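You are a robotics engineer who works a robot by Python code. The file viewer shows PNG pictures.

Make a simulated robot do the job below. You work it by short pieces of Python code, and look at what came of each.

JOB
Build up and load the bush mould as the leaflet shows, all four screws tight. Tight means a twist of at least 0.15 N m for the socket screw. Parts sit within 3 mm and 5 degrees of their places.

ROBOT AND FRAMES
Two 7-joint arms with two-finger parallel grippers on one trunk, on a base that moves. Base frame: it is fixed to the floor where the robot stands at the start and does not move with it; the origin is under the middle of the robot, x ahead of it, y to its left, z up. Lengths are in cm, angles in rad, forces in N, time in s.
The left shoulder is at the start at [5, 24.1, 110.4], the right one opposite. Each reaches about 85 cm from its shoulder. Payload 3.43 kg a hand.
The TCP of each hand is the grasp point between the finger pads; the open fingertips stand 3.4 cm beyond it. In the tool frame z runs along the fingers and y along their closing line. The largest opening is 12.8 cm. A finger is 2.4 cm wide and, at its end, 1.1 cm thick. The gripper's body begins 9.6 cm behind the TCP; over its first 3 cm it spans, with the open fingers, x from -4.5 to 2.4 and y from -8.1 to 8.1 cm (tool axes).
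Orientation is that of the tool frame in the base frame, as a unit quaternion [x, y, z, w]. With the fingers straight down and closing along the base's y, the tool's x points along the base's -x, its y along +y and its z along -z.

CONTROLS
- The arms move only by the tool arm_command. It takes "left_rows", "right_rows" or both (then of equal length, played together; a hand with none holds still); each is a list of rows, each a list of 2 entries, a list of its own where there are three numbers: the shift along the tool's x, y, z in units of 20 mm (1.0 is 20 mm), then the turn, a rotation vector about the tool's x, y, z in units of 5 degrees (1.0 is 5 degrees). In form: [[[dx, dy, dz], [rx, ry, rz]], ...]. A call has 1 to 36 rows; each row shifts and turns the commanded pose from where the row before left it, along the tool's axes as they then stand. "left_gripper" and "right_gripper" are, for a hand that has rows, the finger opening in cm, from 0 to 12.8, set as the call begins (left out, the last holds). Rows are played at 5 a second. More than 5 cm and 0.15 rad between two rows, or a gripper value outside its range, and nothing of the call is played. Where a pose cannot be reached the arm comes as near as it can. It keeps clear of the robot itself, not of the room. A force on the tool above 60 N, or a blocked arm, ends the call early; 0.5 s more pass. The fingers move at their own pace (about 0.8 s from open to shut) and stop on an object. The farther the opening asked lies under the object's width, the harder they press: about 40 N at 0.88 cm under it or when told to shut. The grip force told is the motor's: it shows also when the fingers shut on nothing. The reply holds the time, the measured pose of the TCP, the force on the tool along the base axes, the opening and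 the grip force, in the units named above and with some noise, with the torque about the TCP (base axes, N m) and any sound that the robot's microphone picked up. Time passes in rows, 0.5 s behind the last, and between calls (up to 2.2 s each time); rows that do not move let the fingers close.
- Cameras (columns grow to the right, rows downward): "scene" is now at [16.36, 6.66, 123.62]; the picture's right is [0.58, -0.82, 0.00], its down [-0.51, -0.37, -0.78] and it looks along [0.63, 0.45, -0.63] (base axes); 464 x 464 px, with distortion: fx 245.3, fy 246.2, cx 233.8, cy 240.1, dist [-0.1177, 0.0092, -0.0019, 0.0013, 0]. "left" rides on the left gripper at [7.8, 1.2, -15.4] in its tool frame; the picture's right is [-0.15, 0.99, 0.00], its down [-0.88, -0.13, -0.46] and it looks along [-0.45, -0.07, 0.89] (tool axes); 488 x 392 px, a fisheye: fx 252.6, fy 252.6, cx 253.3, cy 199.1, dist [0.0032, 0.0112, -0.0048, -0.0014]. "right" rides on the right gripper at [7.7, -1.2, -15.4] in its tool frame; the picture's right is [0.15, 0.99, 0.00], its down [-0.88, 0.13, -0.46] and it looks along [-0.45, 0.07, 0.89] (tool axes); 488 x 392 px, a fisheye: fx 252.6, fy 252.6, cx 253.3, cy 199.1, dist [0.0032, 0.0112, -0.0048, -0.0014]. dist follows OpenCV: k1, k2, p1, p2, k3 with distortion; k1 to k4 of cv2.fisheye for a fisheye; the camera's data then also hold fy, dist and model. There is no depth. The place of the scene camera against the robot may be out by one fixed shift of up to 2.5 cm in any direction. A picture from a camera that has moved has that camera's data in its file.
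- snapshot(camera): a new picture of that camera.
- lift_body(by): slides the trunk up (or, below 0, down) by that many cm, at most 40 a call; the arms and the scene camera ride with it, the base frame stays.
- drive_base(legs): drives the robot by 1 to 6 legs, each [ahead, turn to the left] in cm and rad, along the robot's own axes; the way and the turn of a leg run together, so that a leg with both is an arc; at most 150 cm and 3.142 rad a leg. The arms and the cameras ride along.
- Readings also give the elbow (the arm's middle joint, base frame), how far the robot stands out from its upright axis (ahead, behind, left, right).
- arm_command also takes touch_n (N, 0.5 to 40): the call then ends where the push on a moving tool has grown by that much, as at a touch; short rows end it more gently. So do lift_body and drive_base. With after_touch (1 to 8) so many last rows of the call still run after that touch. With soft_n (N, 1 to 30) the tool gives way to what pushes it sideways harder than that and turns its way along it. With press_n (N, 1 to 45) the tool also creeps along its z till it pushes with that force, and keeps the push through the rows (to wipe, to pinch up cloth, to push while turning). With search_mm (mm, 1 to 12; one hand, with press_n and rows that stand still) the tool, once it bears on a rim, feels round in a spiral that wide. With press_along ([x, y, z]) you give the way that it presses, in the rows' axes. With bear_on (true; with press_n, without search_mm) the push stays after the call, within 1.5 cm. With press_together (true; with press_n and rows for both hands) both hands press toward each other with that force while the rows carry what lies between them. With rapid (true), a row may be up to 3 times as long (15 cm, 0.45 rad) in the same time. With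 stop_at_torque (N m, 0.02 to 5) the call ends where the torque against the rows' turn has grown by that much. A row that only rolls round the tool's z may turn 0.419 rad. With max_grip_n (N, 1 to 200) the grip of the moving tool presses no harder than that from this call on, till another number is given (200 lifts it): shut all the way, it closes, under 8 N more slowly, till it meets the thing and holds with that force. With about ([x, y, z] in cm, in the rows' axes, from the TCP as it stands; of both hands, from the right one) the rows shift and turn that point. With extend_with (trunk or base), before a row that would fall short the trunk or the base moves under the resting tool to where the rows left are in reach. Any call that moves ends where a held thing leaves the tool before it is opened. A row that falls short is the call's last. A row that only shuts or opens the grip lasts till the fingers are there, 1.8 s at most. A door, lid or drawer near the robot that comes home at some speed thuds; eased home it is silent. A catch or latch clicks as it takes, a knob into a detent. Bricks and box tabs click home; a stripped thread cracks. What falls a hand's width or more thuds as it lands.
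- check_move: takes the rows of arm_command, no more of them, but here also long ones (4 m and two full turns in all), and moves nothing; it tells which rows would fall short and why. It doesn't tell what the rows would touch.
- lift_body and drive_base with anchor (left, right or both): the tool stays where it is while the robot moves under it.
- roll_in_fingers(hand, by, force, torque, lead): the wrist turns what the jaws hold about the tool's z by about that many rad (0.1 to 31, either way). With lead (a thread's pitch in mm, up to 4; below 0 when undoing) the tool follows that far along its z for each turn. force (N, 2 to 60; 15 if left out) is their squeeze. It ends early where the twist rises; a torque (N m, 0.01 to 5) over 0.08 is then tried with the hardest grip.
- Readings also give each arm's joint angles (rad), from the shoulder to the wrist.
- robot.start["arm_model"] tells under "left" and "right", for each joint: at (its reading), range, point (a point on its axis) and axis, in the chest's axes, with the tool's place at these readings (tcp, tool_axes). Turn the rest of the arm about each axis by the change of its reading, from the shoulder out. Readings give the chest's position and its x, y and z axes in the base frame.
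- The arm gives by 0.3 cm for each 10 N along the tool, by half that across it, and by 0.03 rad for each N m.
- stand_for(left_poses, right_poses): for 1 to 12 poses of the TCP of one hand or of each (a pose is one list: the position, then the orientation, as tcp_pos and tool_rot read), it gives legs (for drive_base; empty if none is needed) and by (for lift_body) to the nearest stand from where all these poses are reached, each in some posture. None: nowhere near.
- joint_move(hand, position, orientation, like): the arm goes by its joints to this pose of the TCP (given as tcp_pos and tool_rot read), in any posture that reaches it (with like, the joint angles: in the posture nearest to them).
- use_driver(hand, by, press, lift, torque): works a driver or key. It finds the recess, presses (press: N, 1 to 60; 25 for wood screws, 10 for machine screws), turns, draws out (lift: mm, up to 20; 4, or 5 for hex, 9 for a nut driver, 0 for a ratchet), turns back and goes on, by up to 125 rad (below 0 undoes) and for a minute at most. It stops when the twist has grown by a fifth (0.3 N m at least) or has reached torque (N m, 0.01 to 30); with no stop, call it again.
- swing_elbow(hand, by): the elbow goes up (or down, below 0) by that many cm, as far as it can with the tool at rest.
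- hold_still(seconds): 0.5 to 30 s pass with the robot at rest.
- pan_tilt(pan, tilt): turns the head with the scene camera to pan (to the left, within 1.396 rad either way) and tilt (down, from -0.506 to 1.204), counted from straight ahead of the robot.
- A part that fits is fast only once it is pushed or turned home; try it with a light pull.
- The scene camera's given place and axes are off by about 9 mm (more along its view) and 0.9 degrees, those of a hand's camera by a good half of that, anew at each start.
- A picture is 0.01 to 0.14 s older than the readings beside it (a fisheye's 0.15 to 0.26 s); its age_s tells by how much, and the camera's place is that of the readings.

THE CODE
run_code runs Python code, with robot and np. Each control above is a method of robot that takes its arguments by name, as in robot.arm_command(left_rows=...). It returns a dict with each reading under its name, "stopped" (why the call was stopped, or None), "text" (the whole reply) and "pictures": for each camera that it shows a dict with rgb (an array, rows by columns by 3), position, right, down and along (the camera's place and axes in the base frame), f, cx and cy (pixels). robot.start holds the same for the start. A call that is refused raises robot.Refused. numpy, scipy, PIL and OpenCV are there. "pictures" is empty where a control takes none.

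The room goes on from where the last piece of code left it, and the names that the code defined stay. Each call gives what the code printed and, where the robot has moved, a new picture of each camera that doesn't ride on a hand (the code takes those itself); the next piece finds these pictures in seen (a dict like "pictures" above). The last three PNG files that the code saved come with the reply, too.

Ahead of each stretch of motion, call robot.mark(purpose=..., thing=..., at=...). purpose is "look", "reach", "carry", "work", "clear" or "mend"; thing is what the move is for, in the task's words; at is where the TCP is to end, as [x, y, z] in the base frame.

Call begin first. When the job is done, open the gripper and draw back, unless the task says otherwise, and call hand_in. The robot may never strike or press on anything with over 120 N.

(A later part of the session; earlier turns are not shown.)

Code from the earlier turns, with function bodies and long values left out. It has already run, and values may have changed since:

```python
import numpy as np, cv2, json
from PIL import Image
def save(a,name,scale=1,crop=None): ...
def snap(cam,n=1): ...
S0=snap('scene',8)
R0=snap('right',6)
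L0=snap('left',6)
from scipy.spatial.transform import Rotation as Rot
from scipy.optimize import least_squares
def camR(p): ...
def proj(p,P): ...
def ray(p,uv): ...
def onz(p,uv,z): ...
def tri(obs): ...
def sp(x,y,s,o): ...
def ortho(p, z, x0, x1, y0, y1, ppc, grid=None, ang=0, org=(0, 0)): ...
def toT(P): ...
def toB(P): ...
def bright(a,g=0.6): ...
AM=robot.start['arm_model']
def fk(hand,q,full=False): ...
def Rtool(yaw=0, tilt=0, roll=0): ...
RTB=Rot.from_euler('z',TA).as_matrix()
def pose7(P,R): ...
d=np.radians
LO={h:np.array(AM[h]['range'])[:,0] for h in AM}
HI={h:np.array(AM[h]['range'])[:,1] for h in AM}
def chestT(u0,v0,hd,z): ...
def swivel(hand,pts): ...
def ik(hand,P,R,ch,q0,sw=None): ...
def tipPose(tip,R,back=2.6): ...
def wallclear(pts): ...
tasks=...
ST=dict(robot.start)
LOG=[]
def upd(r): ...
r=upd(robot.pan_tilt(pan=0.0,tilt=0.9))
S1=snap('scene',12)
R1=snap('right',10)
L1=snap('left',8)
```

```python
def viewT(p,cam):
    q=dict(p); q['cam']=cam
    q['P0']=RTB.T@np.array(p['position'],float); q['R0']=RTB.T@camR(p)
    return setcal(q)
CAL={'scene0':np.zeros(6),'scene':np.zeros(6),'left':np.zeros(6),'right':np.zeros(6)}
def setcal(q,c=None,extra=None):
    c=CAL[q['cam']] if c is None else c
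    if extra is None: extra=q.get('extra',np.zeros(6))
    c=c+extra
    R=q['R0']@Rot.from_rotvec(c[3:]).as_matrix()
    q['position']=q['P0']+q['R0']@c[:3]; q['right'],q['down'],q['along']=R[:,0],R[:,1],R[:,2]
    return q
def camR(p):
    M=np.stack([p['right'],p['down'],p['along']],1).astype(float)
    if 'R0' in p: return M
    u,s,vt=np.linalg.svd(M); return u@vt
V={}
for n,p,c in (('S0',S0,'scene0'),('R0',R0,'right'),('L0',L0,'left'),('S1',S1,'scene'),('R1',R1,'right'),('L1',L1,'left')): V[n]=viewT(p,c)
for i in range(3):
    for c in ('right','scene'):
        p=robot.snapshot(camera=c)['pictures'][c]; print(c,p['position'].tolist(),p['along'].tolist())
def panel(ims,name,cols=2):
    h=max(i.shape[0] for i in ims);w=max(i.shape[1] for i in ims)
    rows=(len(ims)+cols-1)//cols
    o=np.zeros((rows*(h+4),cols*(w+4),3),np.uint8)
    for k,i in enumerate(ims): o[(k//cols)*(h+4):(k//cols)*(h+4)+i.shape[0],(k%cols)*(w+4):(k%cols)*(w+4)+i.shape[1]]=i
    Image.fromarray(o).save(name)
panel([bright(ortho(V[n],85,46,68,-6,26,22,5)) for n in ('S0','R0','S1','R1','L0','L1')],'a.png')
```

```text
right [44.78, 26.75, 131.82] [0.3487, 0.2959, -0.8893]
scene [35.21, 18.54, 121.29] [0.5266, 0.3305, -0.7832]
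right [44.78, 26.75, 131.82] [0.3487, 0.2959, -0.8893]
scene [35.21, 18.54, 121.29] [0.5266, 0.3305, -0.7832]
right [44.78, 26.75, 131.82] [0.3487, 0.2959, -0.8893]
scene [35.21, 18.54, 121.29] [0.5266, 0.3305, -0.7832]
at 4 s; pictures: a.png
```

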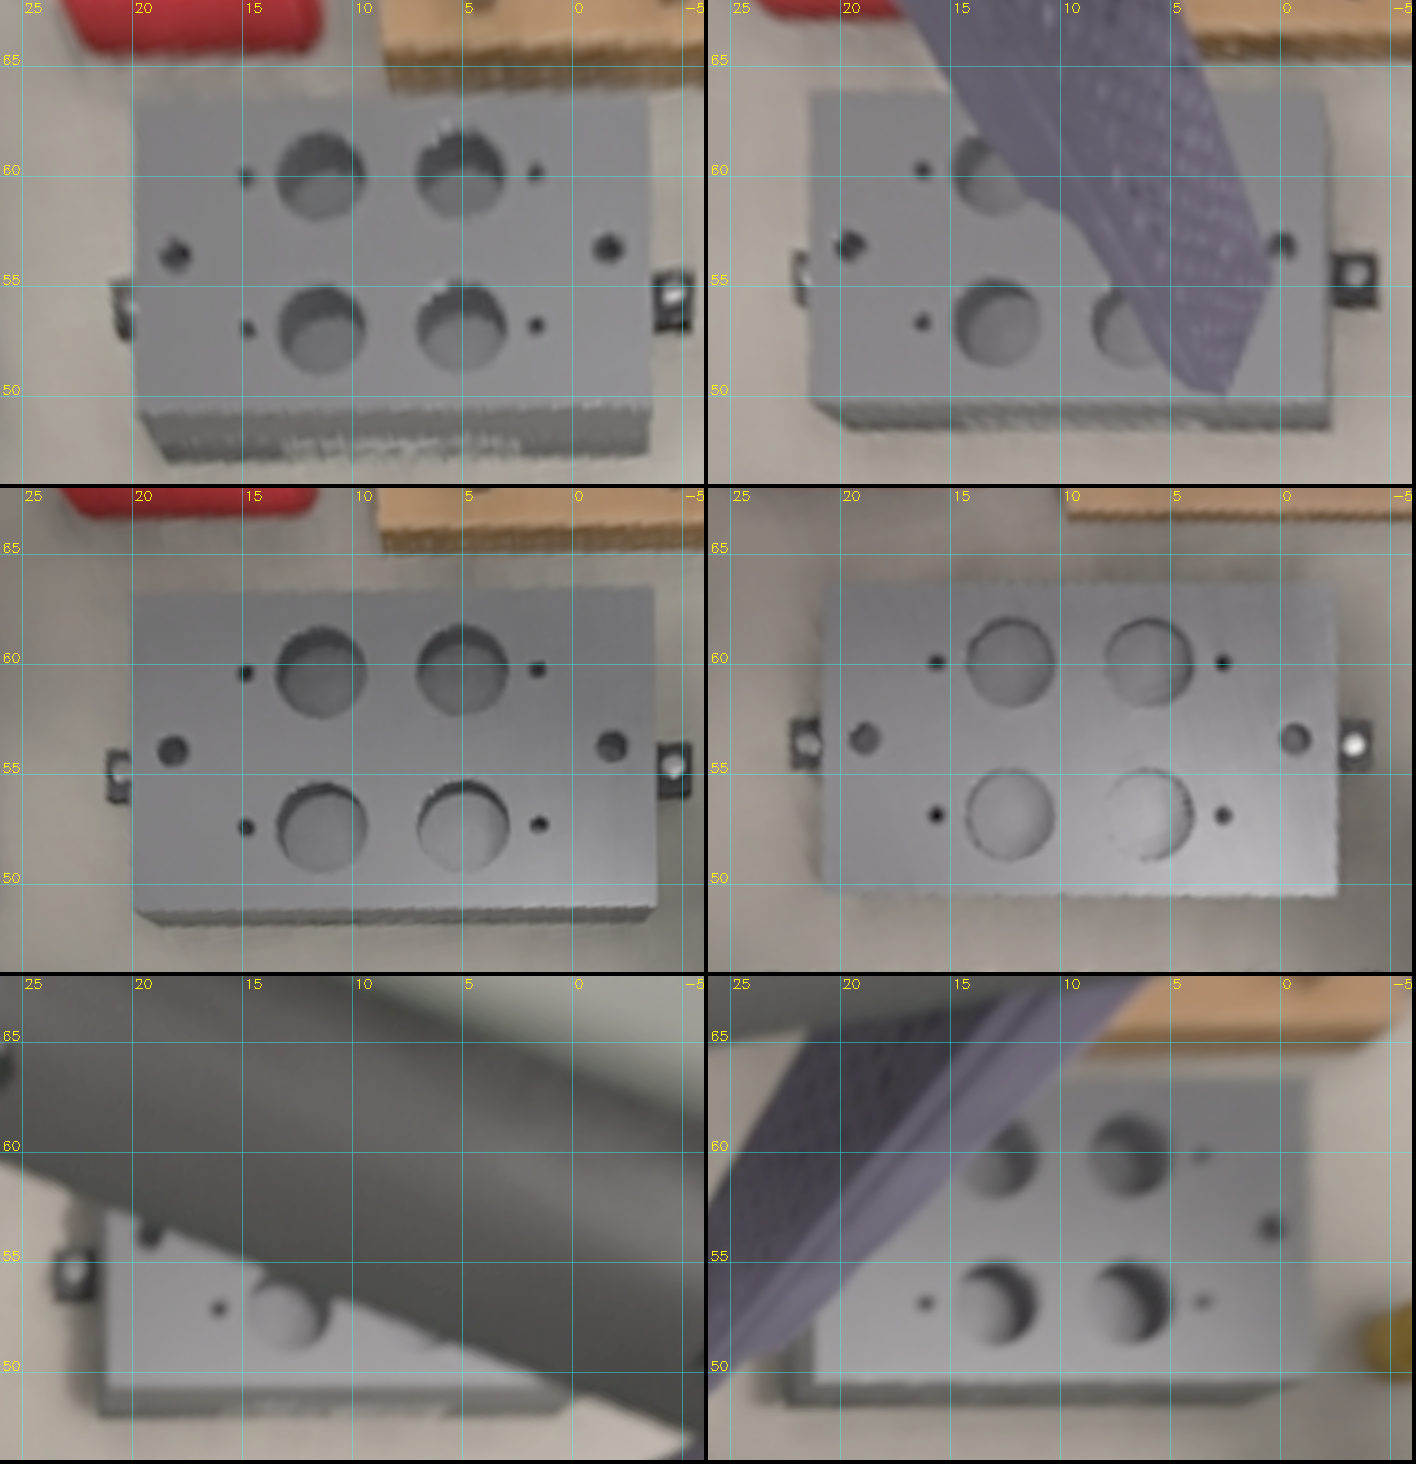

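```python
from scipy.special import erf
def patch(p,c,half,ppc):
    n=int(2*half*ppc); g=(np.arange(n)+.5)/ppc-half
    X,Y=np.meshgrid(c[0]-g,c[1]-g,indexing='ij')
    uv=proj(p,np.stack([X,Y,np.full_like(X,c[2])],-1).reshape(-1,3)).reshape(n,n,2).astype(np.float32)
    src=p.get('f32',p['rgb'].astype(np.float32)).astype(np.float32)
    return cv2.remap(src,uv[...,0],uv[...,1],cv2.INTER_CUBIC),X,Y
def blob(p,c,r,search=0.5,sign=-1,margin=0.35):
    # disc darker (sign -1) than its ring; returns the pixel of its middle
    c=np.array(c,float)
    im,X,Y=patch(p,c,r+search+margin+.2,20); g=im.mean(2)
    px=np.linalg.norm(p['position']-c)/p['f']
    a=cv2.GaussianBlur(g,(0,0),20*r*0.6)-cv2.GaussianBlur(g,(0,0),20*r*1.6)
    a=a*sign; a[np.hypot(X-c[0],Y-c[1])>search]=-1e9
    i=np.unravel_index(np.argmax(a),a.shape); c0=np.array([X[i],Y[i]])
    m=np.hypot(X-c0[0],Y-c0[1])<r+max(margin,2*px)
    x,y,gg=X[m],Y[m],g[m]
    def f(t):
        w=.5*(1-erf((np.hypot(x-t[0],y-t[1])-t[2])/abs(t[3])))
        A=np.stack([np.ones_like(x),x-c0[0],y-c0[1],w],1)
        if r>0.5: A=np.concatenate([A,np.stack([w*(x-c0[0]),w*(y-c0[1])],1)],1)
        k=np.linalg.lstsq(A,gg,rcond=None)[0]; f.k=k
        return A@k-gg
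    s=least_squares(f,[c0[0],c0[1],r,px*1.2],bounds=([c0[0]-.3,c0[1]-.3,r*.6,px*.4],[c0[0]+.3,c0[1]+.3,r*1.4,px*4]))
    f(s.x)
    return proj(p,[s.x[0],s.x[1],c[2]])[0],dict(xy=s.x[:2],r=s.x[2],con=f.k[3],rms=np.sqrt(np.mean(s.fun**2)))
OBS={}  # (view,name)->(uv,sigma)
MH={'sNL':(-3.5,6.6),'sNR':(-3.5,-6.6),'sFL':(3.5,6.6),'sFR':(3.5,-6.6),'gL':(0,9.9),'gR':(0,-9.9)}
cen={'S0':(56.6,8.2),'R0':(56.8,9.7),'S1':(56.1,8.2),'R1':(56.6,9.1),'L0':(56.4,9.5),'L1':(56.5,9.8)}
vis={'S0':MH.keys(),'R0':['sNL','sFL','gL'],'S1':MH.keys(),'R1':MH.keys(),'L0':['sNL'],'L1':['sNL','sNR','sFR','gR']}
for n in cen:
    for k in vis[n]:
        uv,i=blob(V[n],[cen[n][0]+MH[k][0],cen[n][1]+MH[k][1],85],0.35 if k[0]=='s' else 0.65,search=0.7)
        OBS[n,k]=(uv,0.25); print(n,k,i['xy'],'r %.2f con %.0f rms %.1f'%(i['r'],i['con'],i['rms']))
save(bright(ortho(V['R1'],84,42,100,-35,52,16,5),.8),'a.png')
save(bright(ortho(V['S1'],84,42,100,-35,52,16,5),.8),'b.png')
```

```text
S0 sNL [53.01 14.72] r 0.35 con -65 rms 3.2
S0 sNR [53.19  1.6 ] r 0.35 con -84 rms 1.6
S0 sFL [59.93 14.79] r 0.35 con -62 rms 2.6
S0 sFR [60.13  1.64] r 0.35 con -67 rms 3.2
S0 gL [56.35 18.02] r 0.68 con -62 rms 4.1
S0 gR [56.65 -1.65] r 0.66 con -81 rms 3.5
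R0 sNL [53.32 16.23] r 0.36 con -68 rms 2.2
R0 sFL [60.24 16.23] r 0.35 con -69 rms 1.6
R0 gL [56.63 19.39] r 0.72 con -75 rms 5.0
S1 sNL [52.56 14.79] r 0.39 con -70 rms 2.3
S1 sNR [52.7   1.47] r 0.38 con -87 rms 5.9
S1 sFL [59.57 14.81] r 0.36 con -67 rms 2.3
S1 sFR [59.74  1.55] r 0.38 con -57 rms 2.4
S1 gL [56.01 18.12] r 0.72 con -60 rms 3.0
S1 gR [56.22 -1.82] r 0.74 con -56 rms 2.8
R1 sNL [53.12 15.6 ] r 0.34 con -105 rms 1.8
R1 sNR [53.1   2.58] r 0.39 con -111 rms 3.1
R1 sFL [60.05 15.59] r 0.36 con -69 rms 1.8
R1 sFR [60.03  2.59] r 0.34 con -84 rms 3.1
R1 gL [56.58 18.84] r 0.73 con -53 rms 3.8
R1 gR [56.56 -0.69] r 0.75 con -60 rms 4.3
L0 sNL [52.85 16.03] r 0.32 con -77 rms 1.4
L1 sNL [53.11 16.09] r 0.32 con -75 rms 1.8
L1 sNR [53.17  3.51] r 0.36 con -47 rms 1.9
L1 sFR [59.83  3.56] r 0.37 con -28 rms 1.5
L1 gR [56.7   0.41] r 0.56 con -62 rms 1.1
at 4 s; pictures: a.png, b.png
```

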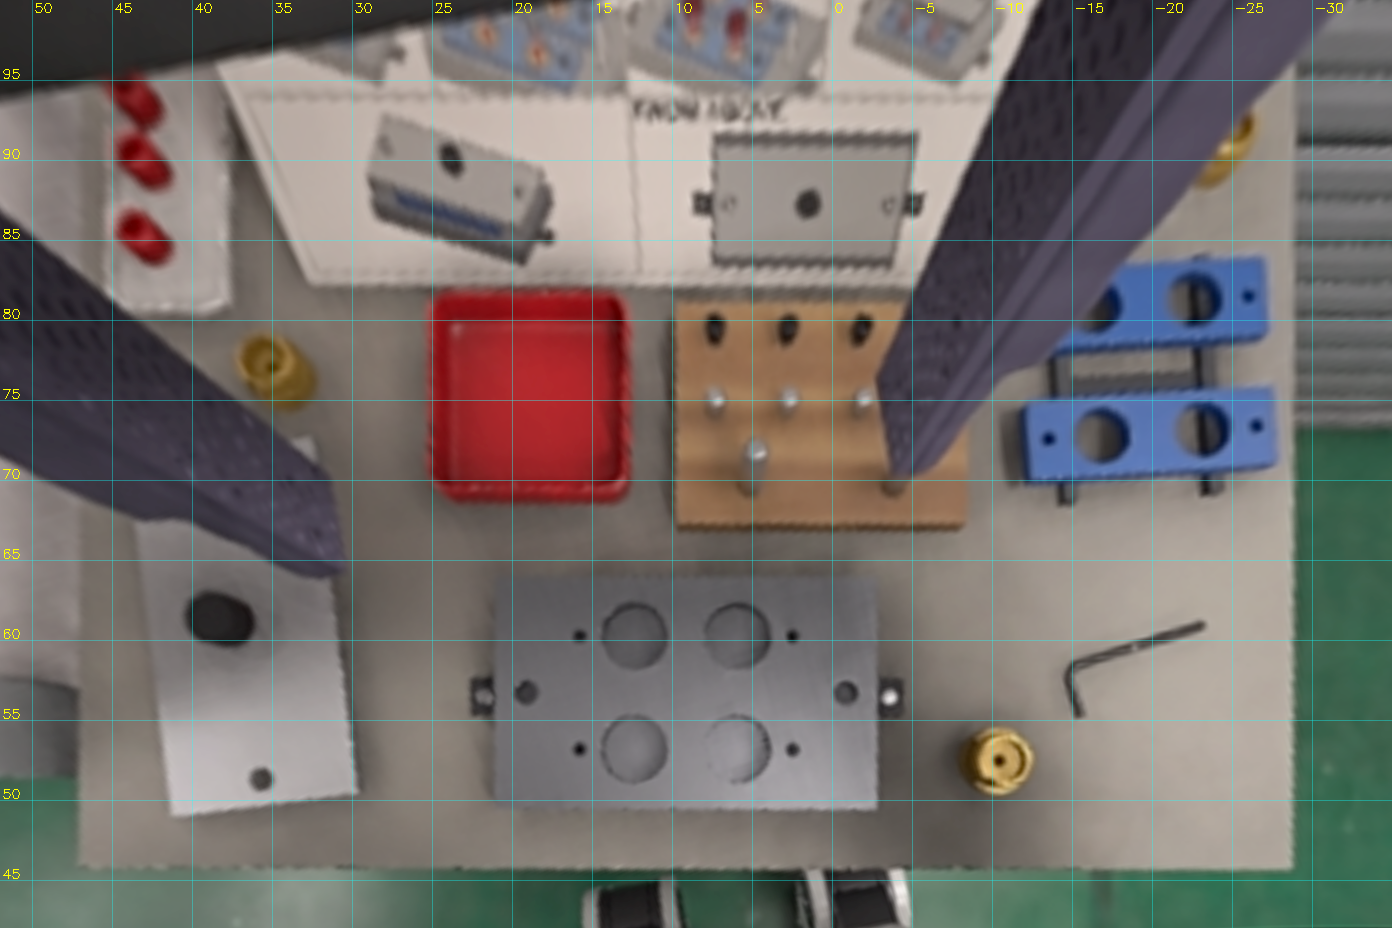

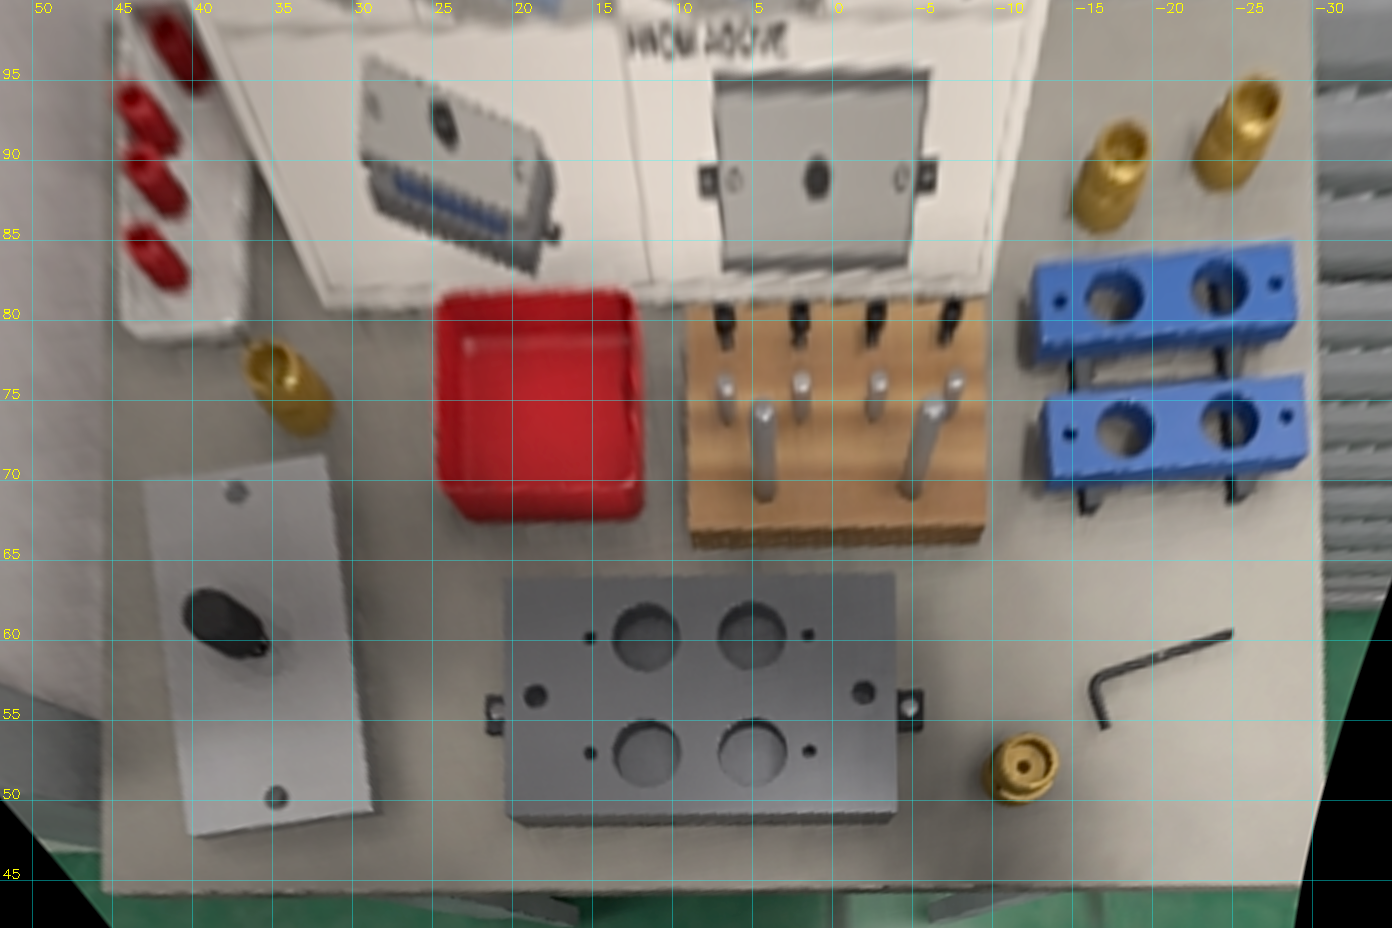

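```python
def oc(n,col,row,z=84,x1=100,y1=52,ppc=16): return proj(V[n],[x1-(row+.5)/ppc,y1-(col+.5)/ppc,z])[0]
def add(n,dct,fn,sig=0.6):
    for k,v in dct.items(): OBS[n,k]=(fn(*v),sig)
add('R1',dict(lidN=(261,779),aL=(1048,439),aR=(1256,426),bR=(1248,296),i1h=(999,760),tFR=(1294,869),tFL=(79,866),keyL=(1204,625),keyS=(1079,716),lfBL=(311,284),lfK=(807,204),lfI=(452,158),lfL=(703,203),lfR=(913,204),c1=(716,399),c2=(790,399),c3=(864,399),g1=(757,452),s1=(715,324),s2=(788,324),s3=(862,324),b1=(131,222),b2=(131,146),b3=(126,85),i4=(264,361),lidc1=(171,814),lidc2=(358,793),wFL=(676,524),wFR=(965,524)),lambda c,r:oc('R1',c,r))
add('S1',dict(lidN=(276,797),lidF=(237,492),aL=(1070,434),aR=(1286,416),bL=(1060,301),bR=(1275,284),i1h=(1023,766),tFL=(102,891),keyL=(1233,633),keyS=(1105,728),lfBL=(324,308),lfK=(817,178),lfI=(444,122),lfL=(708,182),lfR=(927,177),c1=(726,383),c2=(802,382),c3=(879,381),c4=(956,382),g1=(764,410),g2=(934,409),s1=(724,314),s2=(800,314),s3=(877,313),s4=(952,314),b1=(141,238),b2=(141,160),b3=(131,97),b4=(165,25),i4=(267,361),i2=(1126,143),i3=(1258,99),lidc1=(189,834),lidc2=(373,810),wFL=(689,531),wFR=(985,526)),lambda c,r:oc('S1',c,r))
add('S0',dict(aL=(738,355),aR=(1085,386),bL=(708,235),bR=(1024,262),i1h=(692,763),keyL=(1088,648),keyS=(871,755),c1=(199,225),c2=(316,240),c3=(431,257),c4=(547,267),g1=(249,224),g2=(501,259),s1=(212,176),s2=(322,185),s3=(432,199),s4=(543,211),i2=(775,128),i3=(941,125),lfK=(362,91),lfL=(219,76),lfR=(508,104),wFL=(107,368),wFR=(606,432)),lambda c,r:sp(c,r,7,(230,185)))
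add('S0',dict(lidF=(293,382),i4=(427,283),b1=(345,185),b2=(387,145),b3=(410,110),b4=(478,80),lfI=(753,135),lfBL=(517,265),lidc2=(240,750)),lambda c,r:sp(c,r,7,(110,165)))
add('S0',dict(lfTL=(100,61),lfTR=(1204,106)),lambda c,r:sp(c,r,8,(180,100)))
add('S0',dict(tFR=(1037,825),tFL=(167,662)),lambda c,r:sp(c,r,2.4,(0,0)))
add('S1',dict(lfTL=(32,35),lfTR=(1466,86)),lambda c,r:sp(c,r,7,(145,45)))
add('S1',dict(lfBR=(803,296)),lambda c,r:sp(c,r,8,(228,170)))
add('S0',dict(lfBR=(612,222)),lambda c,r:sp(c,r,7,(230,185)))
add('R0',dict(i1h=(295,342),keyL=(45,544),keyS=(179,406),lidN=(1180,119),lidF=(1170,431),lidc2=(1093,122),lidc1=(1253,64),aL=(313,695),g2=(511,682),c4=(461,712),c3=(548,692),c2=(630,672),i4=(1121,543),b1=(1190,607),b2=(1174,660),b3=(1167,698),wFR=(391,590)),lambda c,r:sp(c,r,5,(220,130)))
add('R0',dict(tFR=(369,371),tFL=(968,254)),lambda c,r:sp(c,r,2,(0,0)))
add('L1',dict(lidN=(521,475),lidc2=(440,462),lidc1=(603,448),tFL=(704,397)),lambda c,r:sp(c,r,2.4,(0,0)))
add('L0',dict(lidc2=(647,384),lidc1=(757,310),tFL=(803,237)),lambda c,r:sp(c,r,2,(0,0)))
PT={}; MP=np.array([56.5,9.3,85,0,3.5,6.6,9.9])  # mould: u v z yaw a b c
def mpt(k,MP):
    a,b=np.sign(MH[k][0])*MP[4],np.sign(MH[k][1])*(MP[5] if k[0]=='s' else MP[6])
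    c,s=np.cos(MP[3]),np.sin(MP[3]); return np.array([MP[0]+c*a-s*b,MP[1]+s*a+c*b,MP[2]])
PRIOR=[]  # functions (PT,MP,CAL)->residual list
def BA(verbose=True):
    global MP
    names=sorted({k for (n,k) in OBS if k not in MH})
    names=[k for k in names if sum(1 for (n,kk) in OBS if kk==k)>=2]
    for k in names:
        if k not in PT: PT[k]=tri([(V[n],OBS[n,kk][0]) for (n,kk) in OBS if kk==k])[0]
    cams=list(CAL); vs=sorted({n for n,k in OBS})
    byv={n:[k for (nn,k) in OBS if nn==n and (k in names or k in MH)] for n in vs}
    x0=np.concatenate([np.concatenate([CAL[c] for c in cams]),MP]+[PT[k] for k in names])
    def unpack(x):
        C={c:x[6*i:6*i+6] for i,c in enumerate(cams)}; o=6*len(cams); M=x[o:o+7]; o+=7
        P={k:x[o+3*i:o+3*i+3] for i,k in enumerate(names)}
        for k in MH: P[k]=mpt(k,M)
        return C,M,P
    def f(x,det=False):
        C,M,P=unpack(x); res=[]; dd={}
        for n in vs:
            ks=byv[n]
            if not ks: continue
            q=setcal(V[n],C[V[n]['cam']])
            e=proj(q,[P[k] for k in ks])-np.array([OBS[n,k][0] for k in ks])
            if det: dd[n]=dict(zip(ks,e))
            res.append((e/np.array([OBS[n,k][1] for k in ks])[:,None]).ravel())
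        for c in cams:
            res.append(C[c][:3]/(1.2 if 'scene' in c else .35)); res.append(C[c][3:]/(0.01 if 'scene' in c else 0.006))
        res.append((C['scene'][:3]-C['scene0'][:3])/.6); res.append((C['scene'][3:]-C['scene0'][3:])/.002)
        for pf in PRIOR: res.append(np.atleast_1d(pf(P,M,C)))
        return dd if det else np.concatenate(res)
    s=least_squares(f,x0,loss='soft_l1',f_scale=2,x_scale='jac')
    C,M,P=unpack(s.x); MP=M.copy()
    for c in cams: CAL[c]=C[c].copy()
    PT.update({k:v.copy() for k,v in P.items()})
    dd=f(s.x,True)
    for n in V: setcal(V[n])
    cov=np.linalg.pinv(s.jac.T@s.jac); sd=np.sqrt(np.diag(cov))
    if verbose:
        for i,c in enumerate(cams): print(c,CAL[c][:3],np.degrees(CAL[c][3:]),'sd',sd[6*i:6*i+3],np.degrees(sd[6*i+3:6*i+6]))
        print('mould',np.round(MP,3).tolist(),'sd',sd[24:31])
        for n in vs:
            if n in dd:
                e=np.array(list(dd[n].values())); print(n,len(e),'rms %.2f'%np.sqrt((e**2).mean()),{k:np.round(v,1).tolist() for k,v in dd[n].items() if np.linalg.norm(v)>3*OBS[n,k][1]})
    return dd
dd=BA()
for k in PT: print(k,PT[k])
```

```text
scene0 [-0.83 -0.18  1.8 ] [ 0.31 -0.16  0.69] sd [0.28 0.33 0.27] [0.22 0.19 0.18]
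scene [-0.9  -0.38  1.9 ] [ 0.33 -0.14  0.74] sd [0.27 0.26 0.34] [0.22 0.18 0.17]
left [ 0.28  0.36 -0.6 ] [-0.3  -0.12  0.26] sd [0.16 0.25 0.34] [0.28 0.17 0.17]
right [0.17 0.13 0.71] [-0.19 -0.05  0.09] sd [0.29 0.26 0.34] [0.18 0.15 0.18]
mould [57.015, 9.403, 85.151, -0.001, 3.404, 6.412, 9.616] sd [0.33 0.25 0.46 0.   0.03 0.05 0.07]
L0 4 rms 0.41 {}
L1 8 rms 0.42 {'gR': [-0.3, -0.7]}
R0 22 rms 0.51 {}
R1 35 rms 0.24 {}
S0 44 rms 0.25 {}
S1 45 rms 0.19 {}
aL [ 72.6  -12.77  84.41]
aR [ 73.39 -25.54  84.43]
b1 [86.41 43.93 83.76]
b2 [91.27 44.   83.65]
b3 [94.8  44.25 83.93]
b4 [100.13  42.66  83.42]
bL [ 80.6  -12.28  84.37]
bR [ 81.3  -25.    84.47]
c1 [74.25  7.6  86.16]
c2 [74.3   3.21 86.06]
c3 [74.32 -1.16 86.  ]
c4 [74.39 -5.56 85.94]
g1 [69.74  5.39 89.35]
g2 [69.86 -3.39 89.12]
i1h [52.94 -9.92 84.06]
i2 [ 88.75 -15.73  85.23]
i3 [ 91.34 -23.48  85.05]
i4 [77.31 35.09 84.74]
keyL [ 61.54 -23.62  82.59]
keyS [ 55.77 -15.73  82.42]
lfBL [83.74 33.71 82.04]
lfBR [82.99 -8.67 82.85]
lfI [86.88 22.57 88.16]
lfK [85.5   2.29 86.48]
lfL [85.64  8.44 86.36]
lfR [85.36 -3.88 86.61]
lfTL [ 98.7   33.48 108.45]
lfTR [ 98.01  -8.63 108.68]
lidF [70.96 38.5  83.23]
lidN [51.77 35.95 83.41]
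lidc1 [49.64 41.54 83.31]
lidc2 [51.02 30.07 83.2 ]
s1 [79.13  7.71 85.36]
s2 [79.02  3.29 85.48]
s3 [79.04 -1.16 85.42]
s4 [78.02 -5.31 86.15]
tFL [46.29 48.34 82.13]
tFR [ 45.94 -29.45  82.19]
wFL [67.63 10.05 83.8 ]
wFR [67.58 -7.9  83.82]
sNL [53.62 15.82 85.15]
sNR [53.6   2.99 85.15]
sFL [60.43 15.81 85.15]
sFR [60.41  2.99 85.15]
gL [57.03 19.02 85.15]
gR [57.   -0.21 85.15]
at 4 s; pictures: none, as the robot has not moved
```

```python
from scipy.spatial.transform import Slerp
def pose(h): return toT(np.array(ST[h+'_tcp_pos'],float)),RTB.T@Rot.from_quat(ST[h+'_tool_rot']).as_matrix()
def tip(h):
    P,R=pose(h); return P+3.4*R[:,2]
def TP(tp,R): return (np.array(tp,float)-3.4*R[:,2],R)   # pose from the fingertips' middle
def ypr(R):
    z=R[:,2]; y=R[:,1]; yaw=np.arctan2(-y[0],y[1]); f=np.array([np.cos(yaw),np.sin(yaw),0])
    return np.degrees([yaw,np.arctan2(z@f,-z[2]),np.arcsin(y[2])])
def dense(start,wps,blend=3.0):
    W=[start]+list(wps); P=np.array([w[0] for w in W],float); Rs=Rot.from_matrix([w[1] for w in W])
    L=np.array([max(np.linalg.norm(P[i+1]-P[i]),25*(Rs[i+1]*Rs[i].inv()).magnitude(),1e-4) for i in range(len(W)-1)])
    S=np.r_[0,np.cumsum(L)]; s=np.linspace(0,S[-1],600)
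    X=np.stack([np.interp(s,S,P[:,j]) for j in range(3)],1)
    for i in range(1,len(W)-1):
        b=min(blend,L[i-1]*.5,L[i]*.5); m=abs(s-S[i])<b; t=((s[m]-S[i]+b)/(2*b))[:,None]
        A=P[i]+(P[i-1]-P[i])*b/L[i-1]; B=P[i]+(P[i+1]-P[i])*b/L[i]
        X[m]=(1-t)**2*A+2*t*(1-t)*P[i]+t**2*B
    return s,X,Slerp(S,Rs)
def prof(n,ramp=2.0):
    t=(np.arange(n)+.5); v=np.minimum(1,np.minimum(t,n-t)/ramp); return np.cumsum(v)/v.sum()
def nrows(D,v):
    for n in range(1,200):
        if np.diff(np.r_[0,prof(n)]).max()*D[0][-1]<=v: return n
def sample(D,n):
    s,X,sl=D; ss=np.clip(prof(n)*s[-1],0,s[-1])
    return [(np.array([np.interp(a,s,X[:,j]) for j in range(3)]),sl(a).as_matrix()) for a in ss]
def torows(start,poses):
    rows=[];P,R=start
    for P2,R2 in poses:
        rows.append([[float(x) for x in R.T@(P2-P)/2],[float(x) for x in Rot.from_matrix(R.T@R2).as_rotvec()/np.radians(5)]]); P,R=P2,R2
    return rows
def plan(v=3.6,blend=3.0,still=0,**hw):
    D={h:dense(pose(h),w,blend) for h,w in hw.items()}
    n=max(nrows(x,v) for x in D.values())
    return {h+'_rows':torows(pose(h),sample(D[h],n))+[[[0,0,0],[0,0,0]]]*still for h in D}
def show(hs=('left','right')):
    if isinstance(hs,str): hs=[hs]
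    for h in hs:
        P,R=pose(h)
        print(h,'tip',tip(h),'ypr',ypr(R),'F',RTB.T@np.array(ST[h+'_force']),'M',RTB.T@np.array(ST[h+'_ft_torque']),'gap',ST[h+'_finger_gap'],'grip',ST[h+'_finger_force'],'elbow',toT(np.array(ST[h+'_elbow'])),'q',np.array(ST[h+'_joint angles']))
    print('t',ST['clock'],'chest',toT(np.array(ST['chest position'])),'stopped',ST['stopped'])
KNOWN=('clock','left_','right_','trunk travel','robot x','stands out','chest ','head pan')
def extra(r):
    x=[l for l in r['text'].split('\n') if not l.startswith(KNOWN)]
    if x: print('   >>',' | '.join(x))
def cmd(quiet=False,**kw):
    r=upd(robot.arm_command(**kw))
    if not quiet: show([h for h in ('left','right') if h+'_rows' in kw])
    extra(r); return r
def go(left=None,right=None,v=3.6,blend=3.0,still=0,quiet=False,**kw):
    hw={h:w for h,w in (('left',left),('right',right)) if w is not None}
    return cmd(quiet=quiet,**plan(v,blend,still,**hw),**kw)
def chk(left=None,right=None,v=3.6,blend=3.0):
    hw={h:w for h,w in (('left',left),('right',right)) if w is not None}
    p=plan(v,blend,**hw); print({k:len(x) for k,x in p.items()},robot.check_move(**p)['text'])
def mark(purpose,thing,P): robot.mark(purpose=purpose,thing=thing,at=[float(x) for x in np.round(toB(P),2)])
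def look(name,cam,n=4):
    V[name]=viewT(snap(cam,n),cam); 
    if cam!='scene': V[name]['tool']=pose(cam)
    return V[name]
def chest(): return toT(np.array(ST['chest position'],float)),RTB.T@np.array(ST['chest axes']).T
show()
RA=TP([52.9,-9.9,89.5],Rtool(d(5),0)); LA=TP([58,29,95],Rtool(d(10),d(22)))
ch=chestT(22.9,1,d(10),118.4)
for sw in (20,30,40,60,90):
    q,e,pts,w=ik('left',*LA,ch,np.array([0.3,0.3+d(sw)*.6,0,1.5,1.0,-1.,0]),d(sw)); print(sw,q,e,pts[3],np.degrees(w))
chk(left=[LA],right=[RA])
```

```text
left tip [ 40.44  41.43 101.1 ] ypr [10.1  0.   0. ] F [-0.1 -0.5 -1.1] M [0.01 0.03 0.02] gap 12.8 grip 0.1 elbow [ 11.65  49.98 125.41] q [ 0.58  2.15 -0.13  2.28  2.27 -1.62  0.52]
right tip [ 58.95  10.41 112.91] ypr [ 9.99  0.11 -0.03] F [ 0.32 -0.02  1.2 ] M [-0.03 -0.03 -0.01] gap 12.79 grip 0.1 elbow [ 58.03 -16.43 126.61] q [ 2.09  0.04 -1.24  1.28  2.02 -2.01  1.43]
t 4.4 chest [ 22.88   1.01 110.43] stopped None
20 [ 0.8   0.84 -0.65  2.45  1.04 -1.99  1.15] 0.21981031379905494 [ 36.14  50.4  104.46] 58.02634418086064
30 [ 0.81  0.84 -0.66  2.45  1.05 -1.99  1.16] 0.16323388392941324 [ 36.22  50.43 104.59] 58.2944451539356
40 [ 0.81  0.84 -0.67  2.45  1.05 -1.99  1.16] 0.10687812575652993 [ 36.3   50.47 104.71] 58.56096952733028
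60 [ 0.84  0.85 -0.7   2.45  1.06 -1.97  1.18] 2.0308754326506084e-05 [ 36.4   50.75 105.34] 59.99857532289069
90 [ 1.62  1.08 -1.56  2.45  1.26 -1.52  1.38] 1.4385750403847795e-05 [ 35.22  54.43 119.3 ] 89.99159385772175
{'left_rows': 11, 'right_rows': 11} every row is in reach
at 4 s; pictures: scene
```

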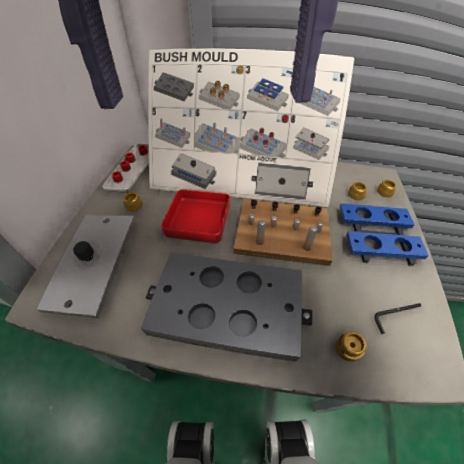

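```python
for zc in (118.4,121):
  ch=chestT(22.9,1,d(10),zc)
  for tp,tl in (([68,31,90],25),([68,31,90],30),([77.3,35.1,84],25),([77.3,35.1,89],25),([60.4,12.6,91],25),([60.4,12.6,85.3],25)):
    LA=TP(tp,Rtool(d(10 if tp[1]>20 else -15),d(tl))); print(zc,tp,tl)
    for sw in (15,40,100):
        q,e,pts,w=ik('left',*LA,ch,np.array([0.3,0.3+d(sw)*.6,0,1.5,1.0,-1.,0]),d(sw)); print('   ',sw,q,round(e,2),pts[3],round(np.degrees(w)),round(wallclear(pts),1))
```

```text
118.4 [68, 31, 90] 25
    15 [ 0.51  0.42 -0.36  2.11  0.46 -1.99  0.56] 0.17 [37.02 40.12 94.41] 31 14.8
    40 [ 0.59  0.54 -0.48  2.11  0.59 -1.92  0.7 ] 0.0 [37.14 43.51 96.89] 40 12.8
    100 [ 1.72  0.93 -1.88  2.11  1.12 -1.21  1.29] 0.0 [ 39.05  52.49 120.73] 100 7.4
118.4 [68, 31, 90] 30
    15 [ 0.38  0.22 -0.21  2.19  0.2  -1.99  0.33] 0.04 [35.39 34.2  90.95] 16 18.9
    40 [ 0.51  0.56 -0.47  2.19  0.51 -1.86  0.7 ] 0.0 [35.32 43.65 95.96] 40 13.9
    100 [ 1.7   0.96 -1.9   2.19  0.97 -1.2   1.38] 0.0 [ 38.33  52.93 120.22] 100 8.2
118.4 [77.3, 35.1, 84] 25
    15 [ 0.55  0.19 -0.18  1.66  0.21 -1.73  0.2 ] 0.0 [40.05 34.06 93.41] 15 15.8
    40 [ 0.67  0.49 -0.52  1.66  0.53 -1.61  0.5 ] 0.0 [39.57 42.21 97.52] 40 10.4
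    100 [ 1.53  0.8  -1.82  1.66  1.13 -1.03  1.03] 0.0 [ 42.7   50.09 116.85] 100 4.1
118.4 [77.3, 35.1, 89] 25
    15 [ 0.64  0.19 -0.18  1.7   0.23 -1.86  0.21] 0.0 [42.24 34.56 95.18] 15 15.4
    40 [ 0.76  0.49 -0.51  1.7   0.59 -1.73  0.52] 0.0 [41.28 42.79 99.46] 40 9.6
    100 [ 1.64  0.81 -1.83  1.7   1.23 -1.1   1.  ] 0.0 [ 42.26  50.45 119.57] 100 4.2
118.4 [60.4, 12.6, 91] 25
    15 [ 0.73  0.37 -0.9   2.33  0.66 -1.99  0.85] 0.24 [42.2  38.72 97.21] 44 13.6
    40 [ 0.75  0.37 -0.92  2.33  0.68 -1.99  0.88] 0.04 [42.62 38.92 97.72] 45 13.2
    100 [ 1.7   0.56 -1.81  2.33  1.09 -1.28  1.43] 0.0 [ 47.75  44.96 121.51] 100 5.3
118.4 [60.4, 12.6, 85.3] 25
    15 [ 0.28  0.13 -0.67  2.29  0.18 -1.99  0.37] 0.05 [33.03 30.23 89.15] 17 26.0
    40 [ 0.55  0.39 -0.93  2.29  0.48 -1.87  0.75] 0.0 [38.02 38.56 94.09] 40 16.6
    100 [ 1.59  0.53 -1.93  2.29  0.9  -1.23  1.48] 0.0 [ 48.39  44.39 118.23] 100 5.5
121 [68, 31, 90] 25
    15 [ 0.39  0.23 -0.23  2.1   0.23 -1.99  0.34] 0.04 [35.61 34.33 93.69] 17 18.3
    40 [ 0.52  0.55 -0.49  2.1   0.54 -1.86  0.68] 0.0 [35.68 43.27 98.45] 40 13.5
    100 [ 1.65  0.93 -1.89  2.1   1.05 -1.18  1.31] 0.0 [ 39.37  52.39 121.89] 100 7.2
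121 [68, 31, 90] 30
    15 [ 0.31  0.2  -0.21  2.17  0.16 -1.91  0.3 ] 0.0 [33.51 33.34 92.57] 15 19.5
    40 [ 0.44  0.56 -0.48  2.17  0.46 -1.78  0.69] 0.0 [33.76 43.39 97.62] 40 14.7
    100 [ 1.62  0.95 -1.91  2.17  0.89 -1.18  1.4 ] 0.0 [ 38.66  52.8  121.35] 100 8.1
121 [77.3, 35.1, 84] 25
    15 [ 0.51  0.19 -0.18  1.62  0.2  -1.66  0.19] 0.0 [39.04 33.79 95.29] 15 16.0
    40 [ 0.62  0.48 -0.53  1.62  0.51 -1.55  0.49] 0.0 [38.8  41.84 99.27] 40 10.9
    100 [ 1.46  0.78 -1.82  1.62  1.08 -1.    1.04] 0.0 [ 42.92  49.79 118.  ] 100 4.2
121 [77.3, 35.1, 89] 25
    15 [ 0.59  0.19 -0.18  1.68  0.22 -1.8   0.2 ] 0.0 [41.07 34.31 96.79] 15 15.6
    40 [ 0.71  0.49 -0.52  1.68  0.56 -1.67  0.51] 0.0 [ 40.36  42.51 101.  ] 40 10.1
    100 [ 1.58  0.81 -1.82  1.68  1.17 -1.07  1.01] 0.0 [ 42.49  50.3  120.76] 100 4.1
121 [60.4, 12.6, 91] 25
    15 [ 0.55  0.31 -0.83  2.32  0.49 -1.99  0.7 ] 0.22 [38.85 36.48 96.19] 35 17.5
    40 [ 0.62  0.35 -0.89  2.32  0.55 -1.96  0.78] 0.0 [40.05 37.91 97.66] 40 15.6
    100 [ 1.65  0.55 -1.87  2.31  1.   -1.26  1.45] 0.0 [ 48.08  44.72 122.63] 100 5.4
121 [60.4, 12.6, 85.3] 25
    15 [ 0.21  0.15 -0.67  2.25  0.14 -1.9   0.34] 0.0 [30.87 30.2  91.13] 15 27.3
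    40 [ 0.5   0.41 -0.96  2.25  0.42 -1.78  0.74] 0.0 [36.47 39.   96.07] 40 17.5
    100 [ 1.54  0.52 -1.97  2.25  0.82 -1.2   1.5 ] 0.0 [ 48.58  44.06 119.29] 100 5.8
at 4 s; pictures: none, as the robot has not moved
```

```python
mark('reach','brass inserts',[52.9,-9.9,92.9])
r=upd(robot.lift_body(by=10,anchor='both')); show(); extra(r)
RA=TP([52.9,-9.9,89.5],Rtool(d(5),0)); LA=TP([66,29,91],Rtool(d(10),d(28)))
chk(left=[TP([47,32,97],Rtool(d(10),d(10))),LA],right=[RA])
```

```text
left tip [ 40.23  41.45 101.01] ypr [10.1  0.   0. ] F [-0.1 -0.5  0.3] M [0.   0.   0.01] gap 12.8 grip 0.2 elbow [ 12.7   51.51 133.2 ] q [ 0.58  2.08 -0.45  2.46  1.98 -1.37  0.59]
right tip [ 59.02  10.32 112.93] ypr [ 9.99  0.11 -0.03] F [-0.5  0.1 -0.2] M [ 0.    0.01 -0.01] gap 12.79 grip 0.1 elbow [ 60.84 -18.46 131.21] q [ 1.92  0.12 -1.34  1.55  1.92 -1.84  1.53]
t 6.4 chest [ 22.91   0.99 120.35] stopped None
{'left_rows': 11, 'right_rows': 11} left hand would fall short: row 3, 4, 5 (row 3: joint 4 at its end (1 is at the shoulder); short by 3.3 cm and 0.052 rad; another posture of the arm reaches the last pose; with extend_with the robot looks for a place from which the rows are in reach)
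at 6 s; pictures: scene
```

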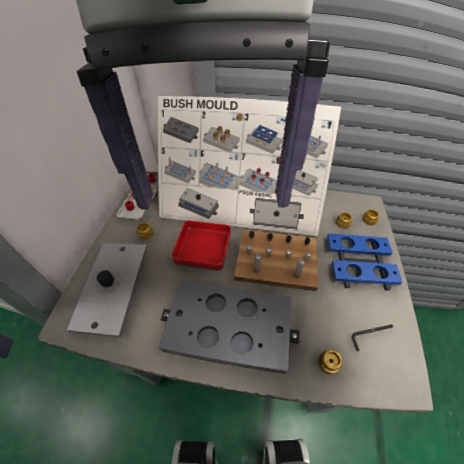

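```python
look('S2','scene',4)
wl=[TP([50,31.5,97],Rtool(d(10),d(0))),LA]
p=plan(left=wl,right=[RA]); t=robot.check_move(**p)['text']; print(t)
if 'every row' in t:
    r=cmd(left_gripper=5.5,right_gripper=5.5,**p)
    look('R2','right'); look('L2','left'); look('S3','scene')
    save(V['R2']['rgb'],'r0.png',2.4); save(V['L2']['rgb'],'l0.png',2.4)
```

```text
every row is in reach
left tip [66.2  29.09 91.12] ypr [ 9.71 27.99  0.23] F [0.74 0.24 0.5 ] M [ 0.03  0.01 -0.01] gap 5.5 grip 0.1 elbow [ 41.52  47.37 133.49] q [-0.96  2.47  0.65  2.23  1.05 -0.87  1.7 ]
right tip [52.95 -9.72 89.53] ypr [ 5.01 -0.2   0.17] F [ 0.67 -0.49  0.6 ] M [ 0.03 -0.03 -0.01] gap 5.49 grip 0.1 elbow [ 57.57 -39.29 119.45] q [ 1.54  0.84 -1.71  2.45  1.44 -1.48  1.71]
t 9.9 chest [ 22.85   0.94 120.29] stopped None
   >> left joints allow a turn about the tool's z of: [4.712, -1.396] | right joints allow a turn about the tool's z of: [1.222, -4.712]
at 10 s; pictures: scene, r0.png, l0.png
```

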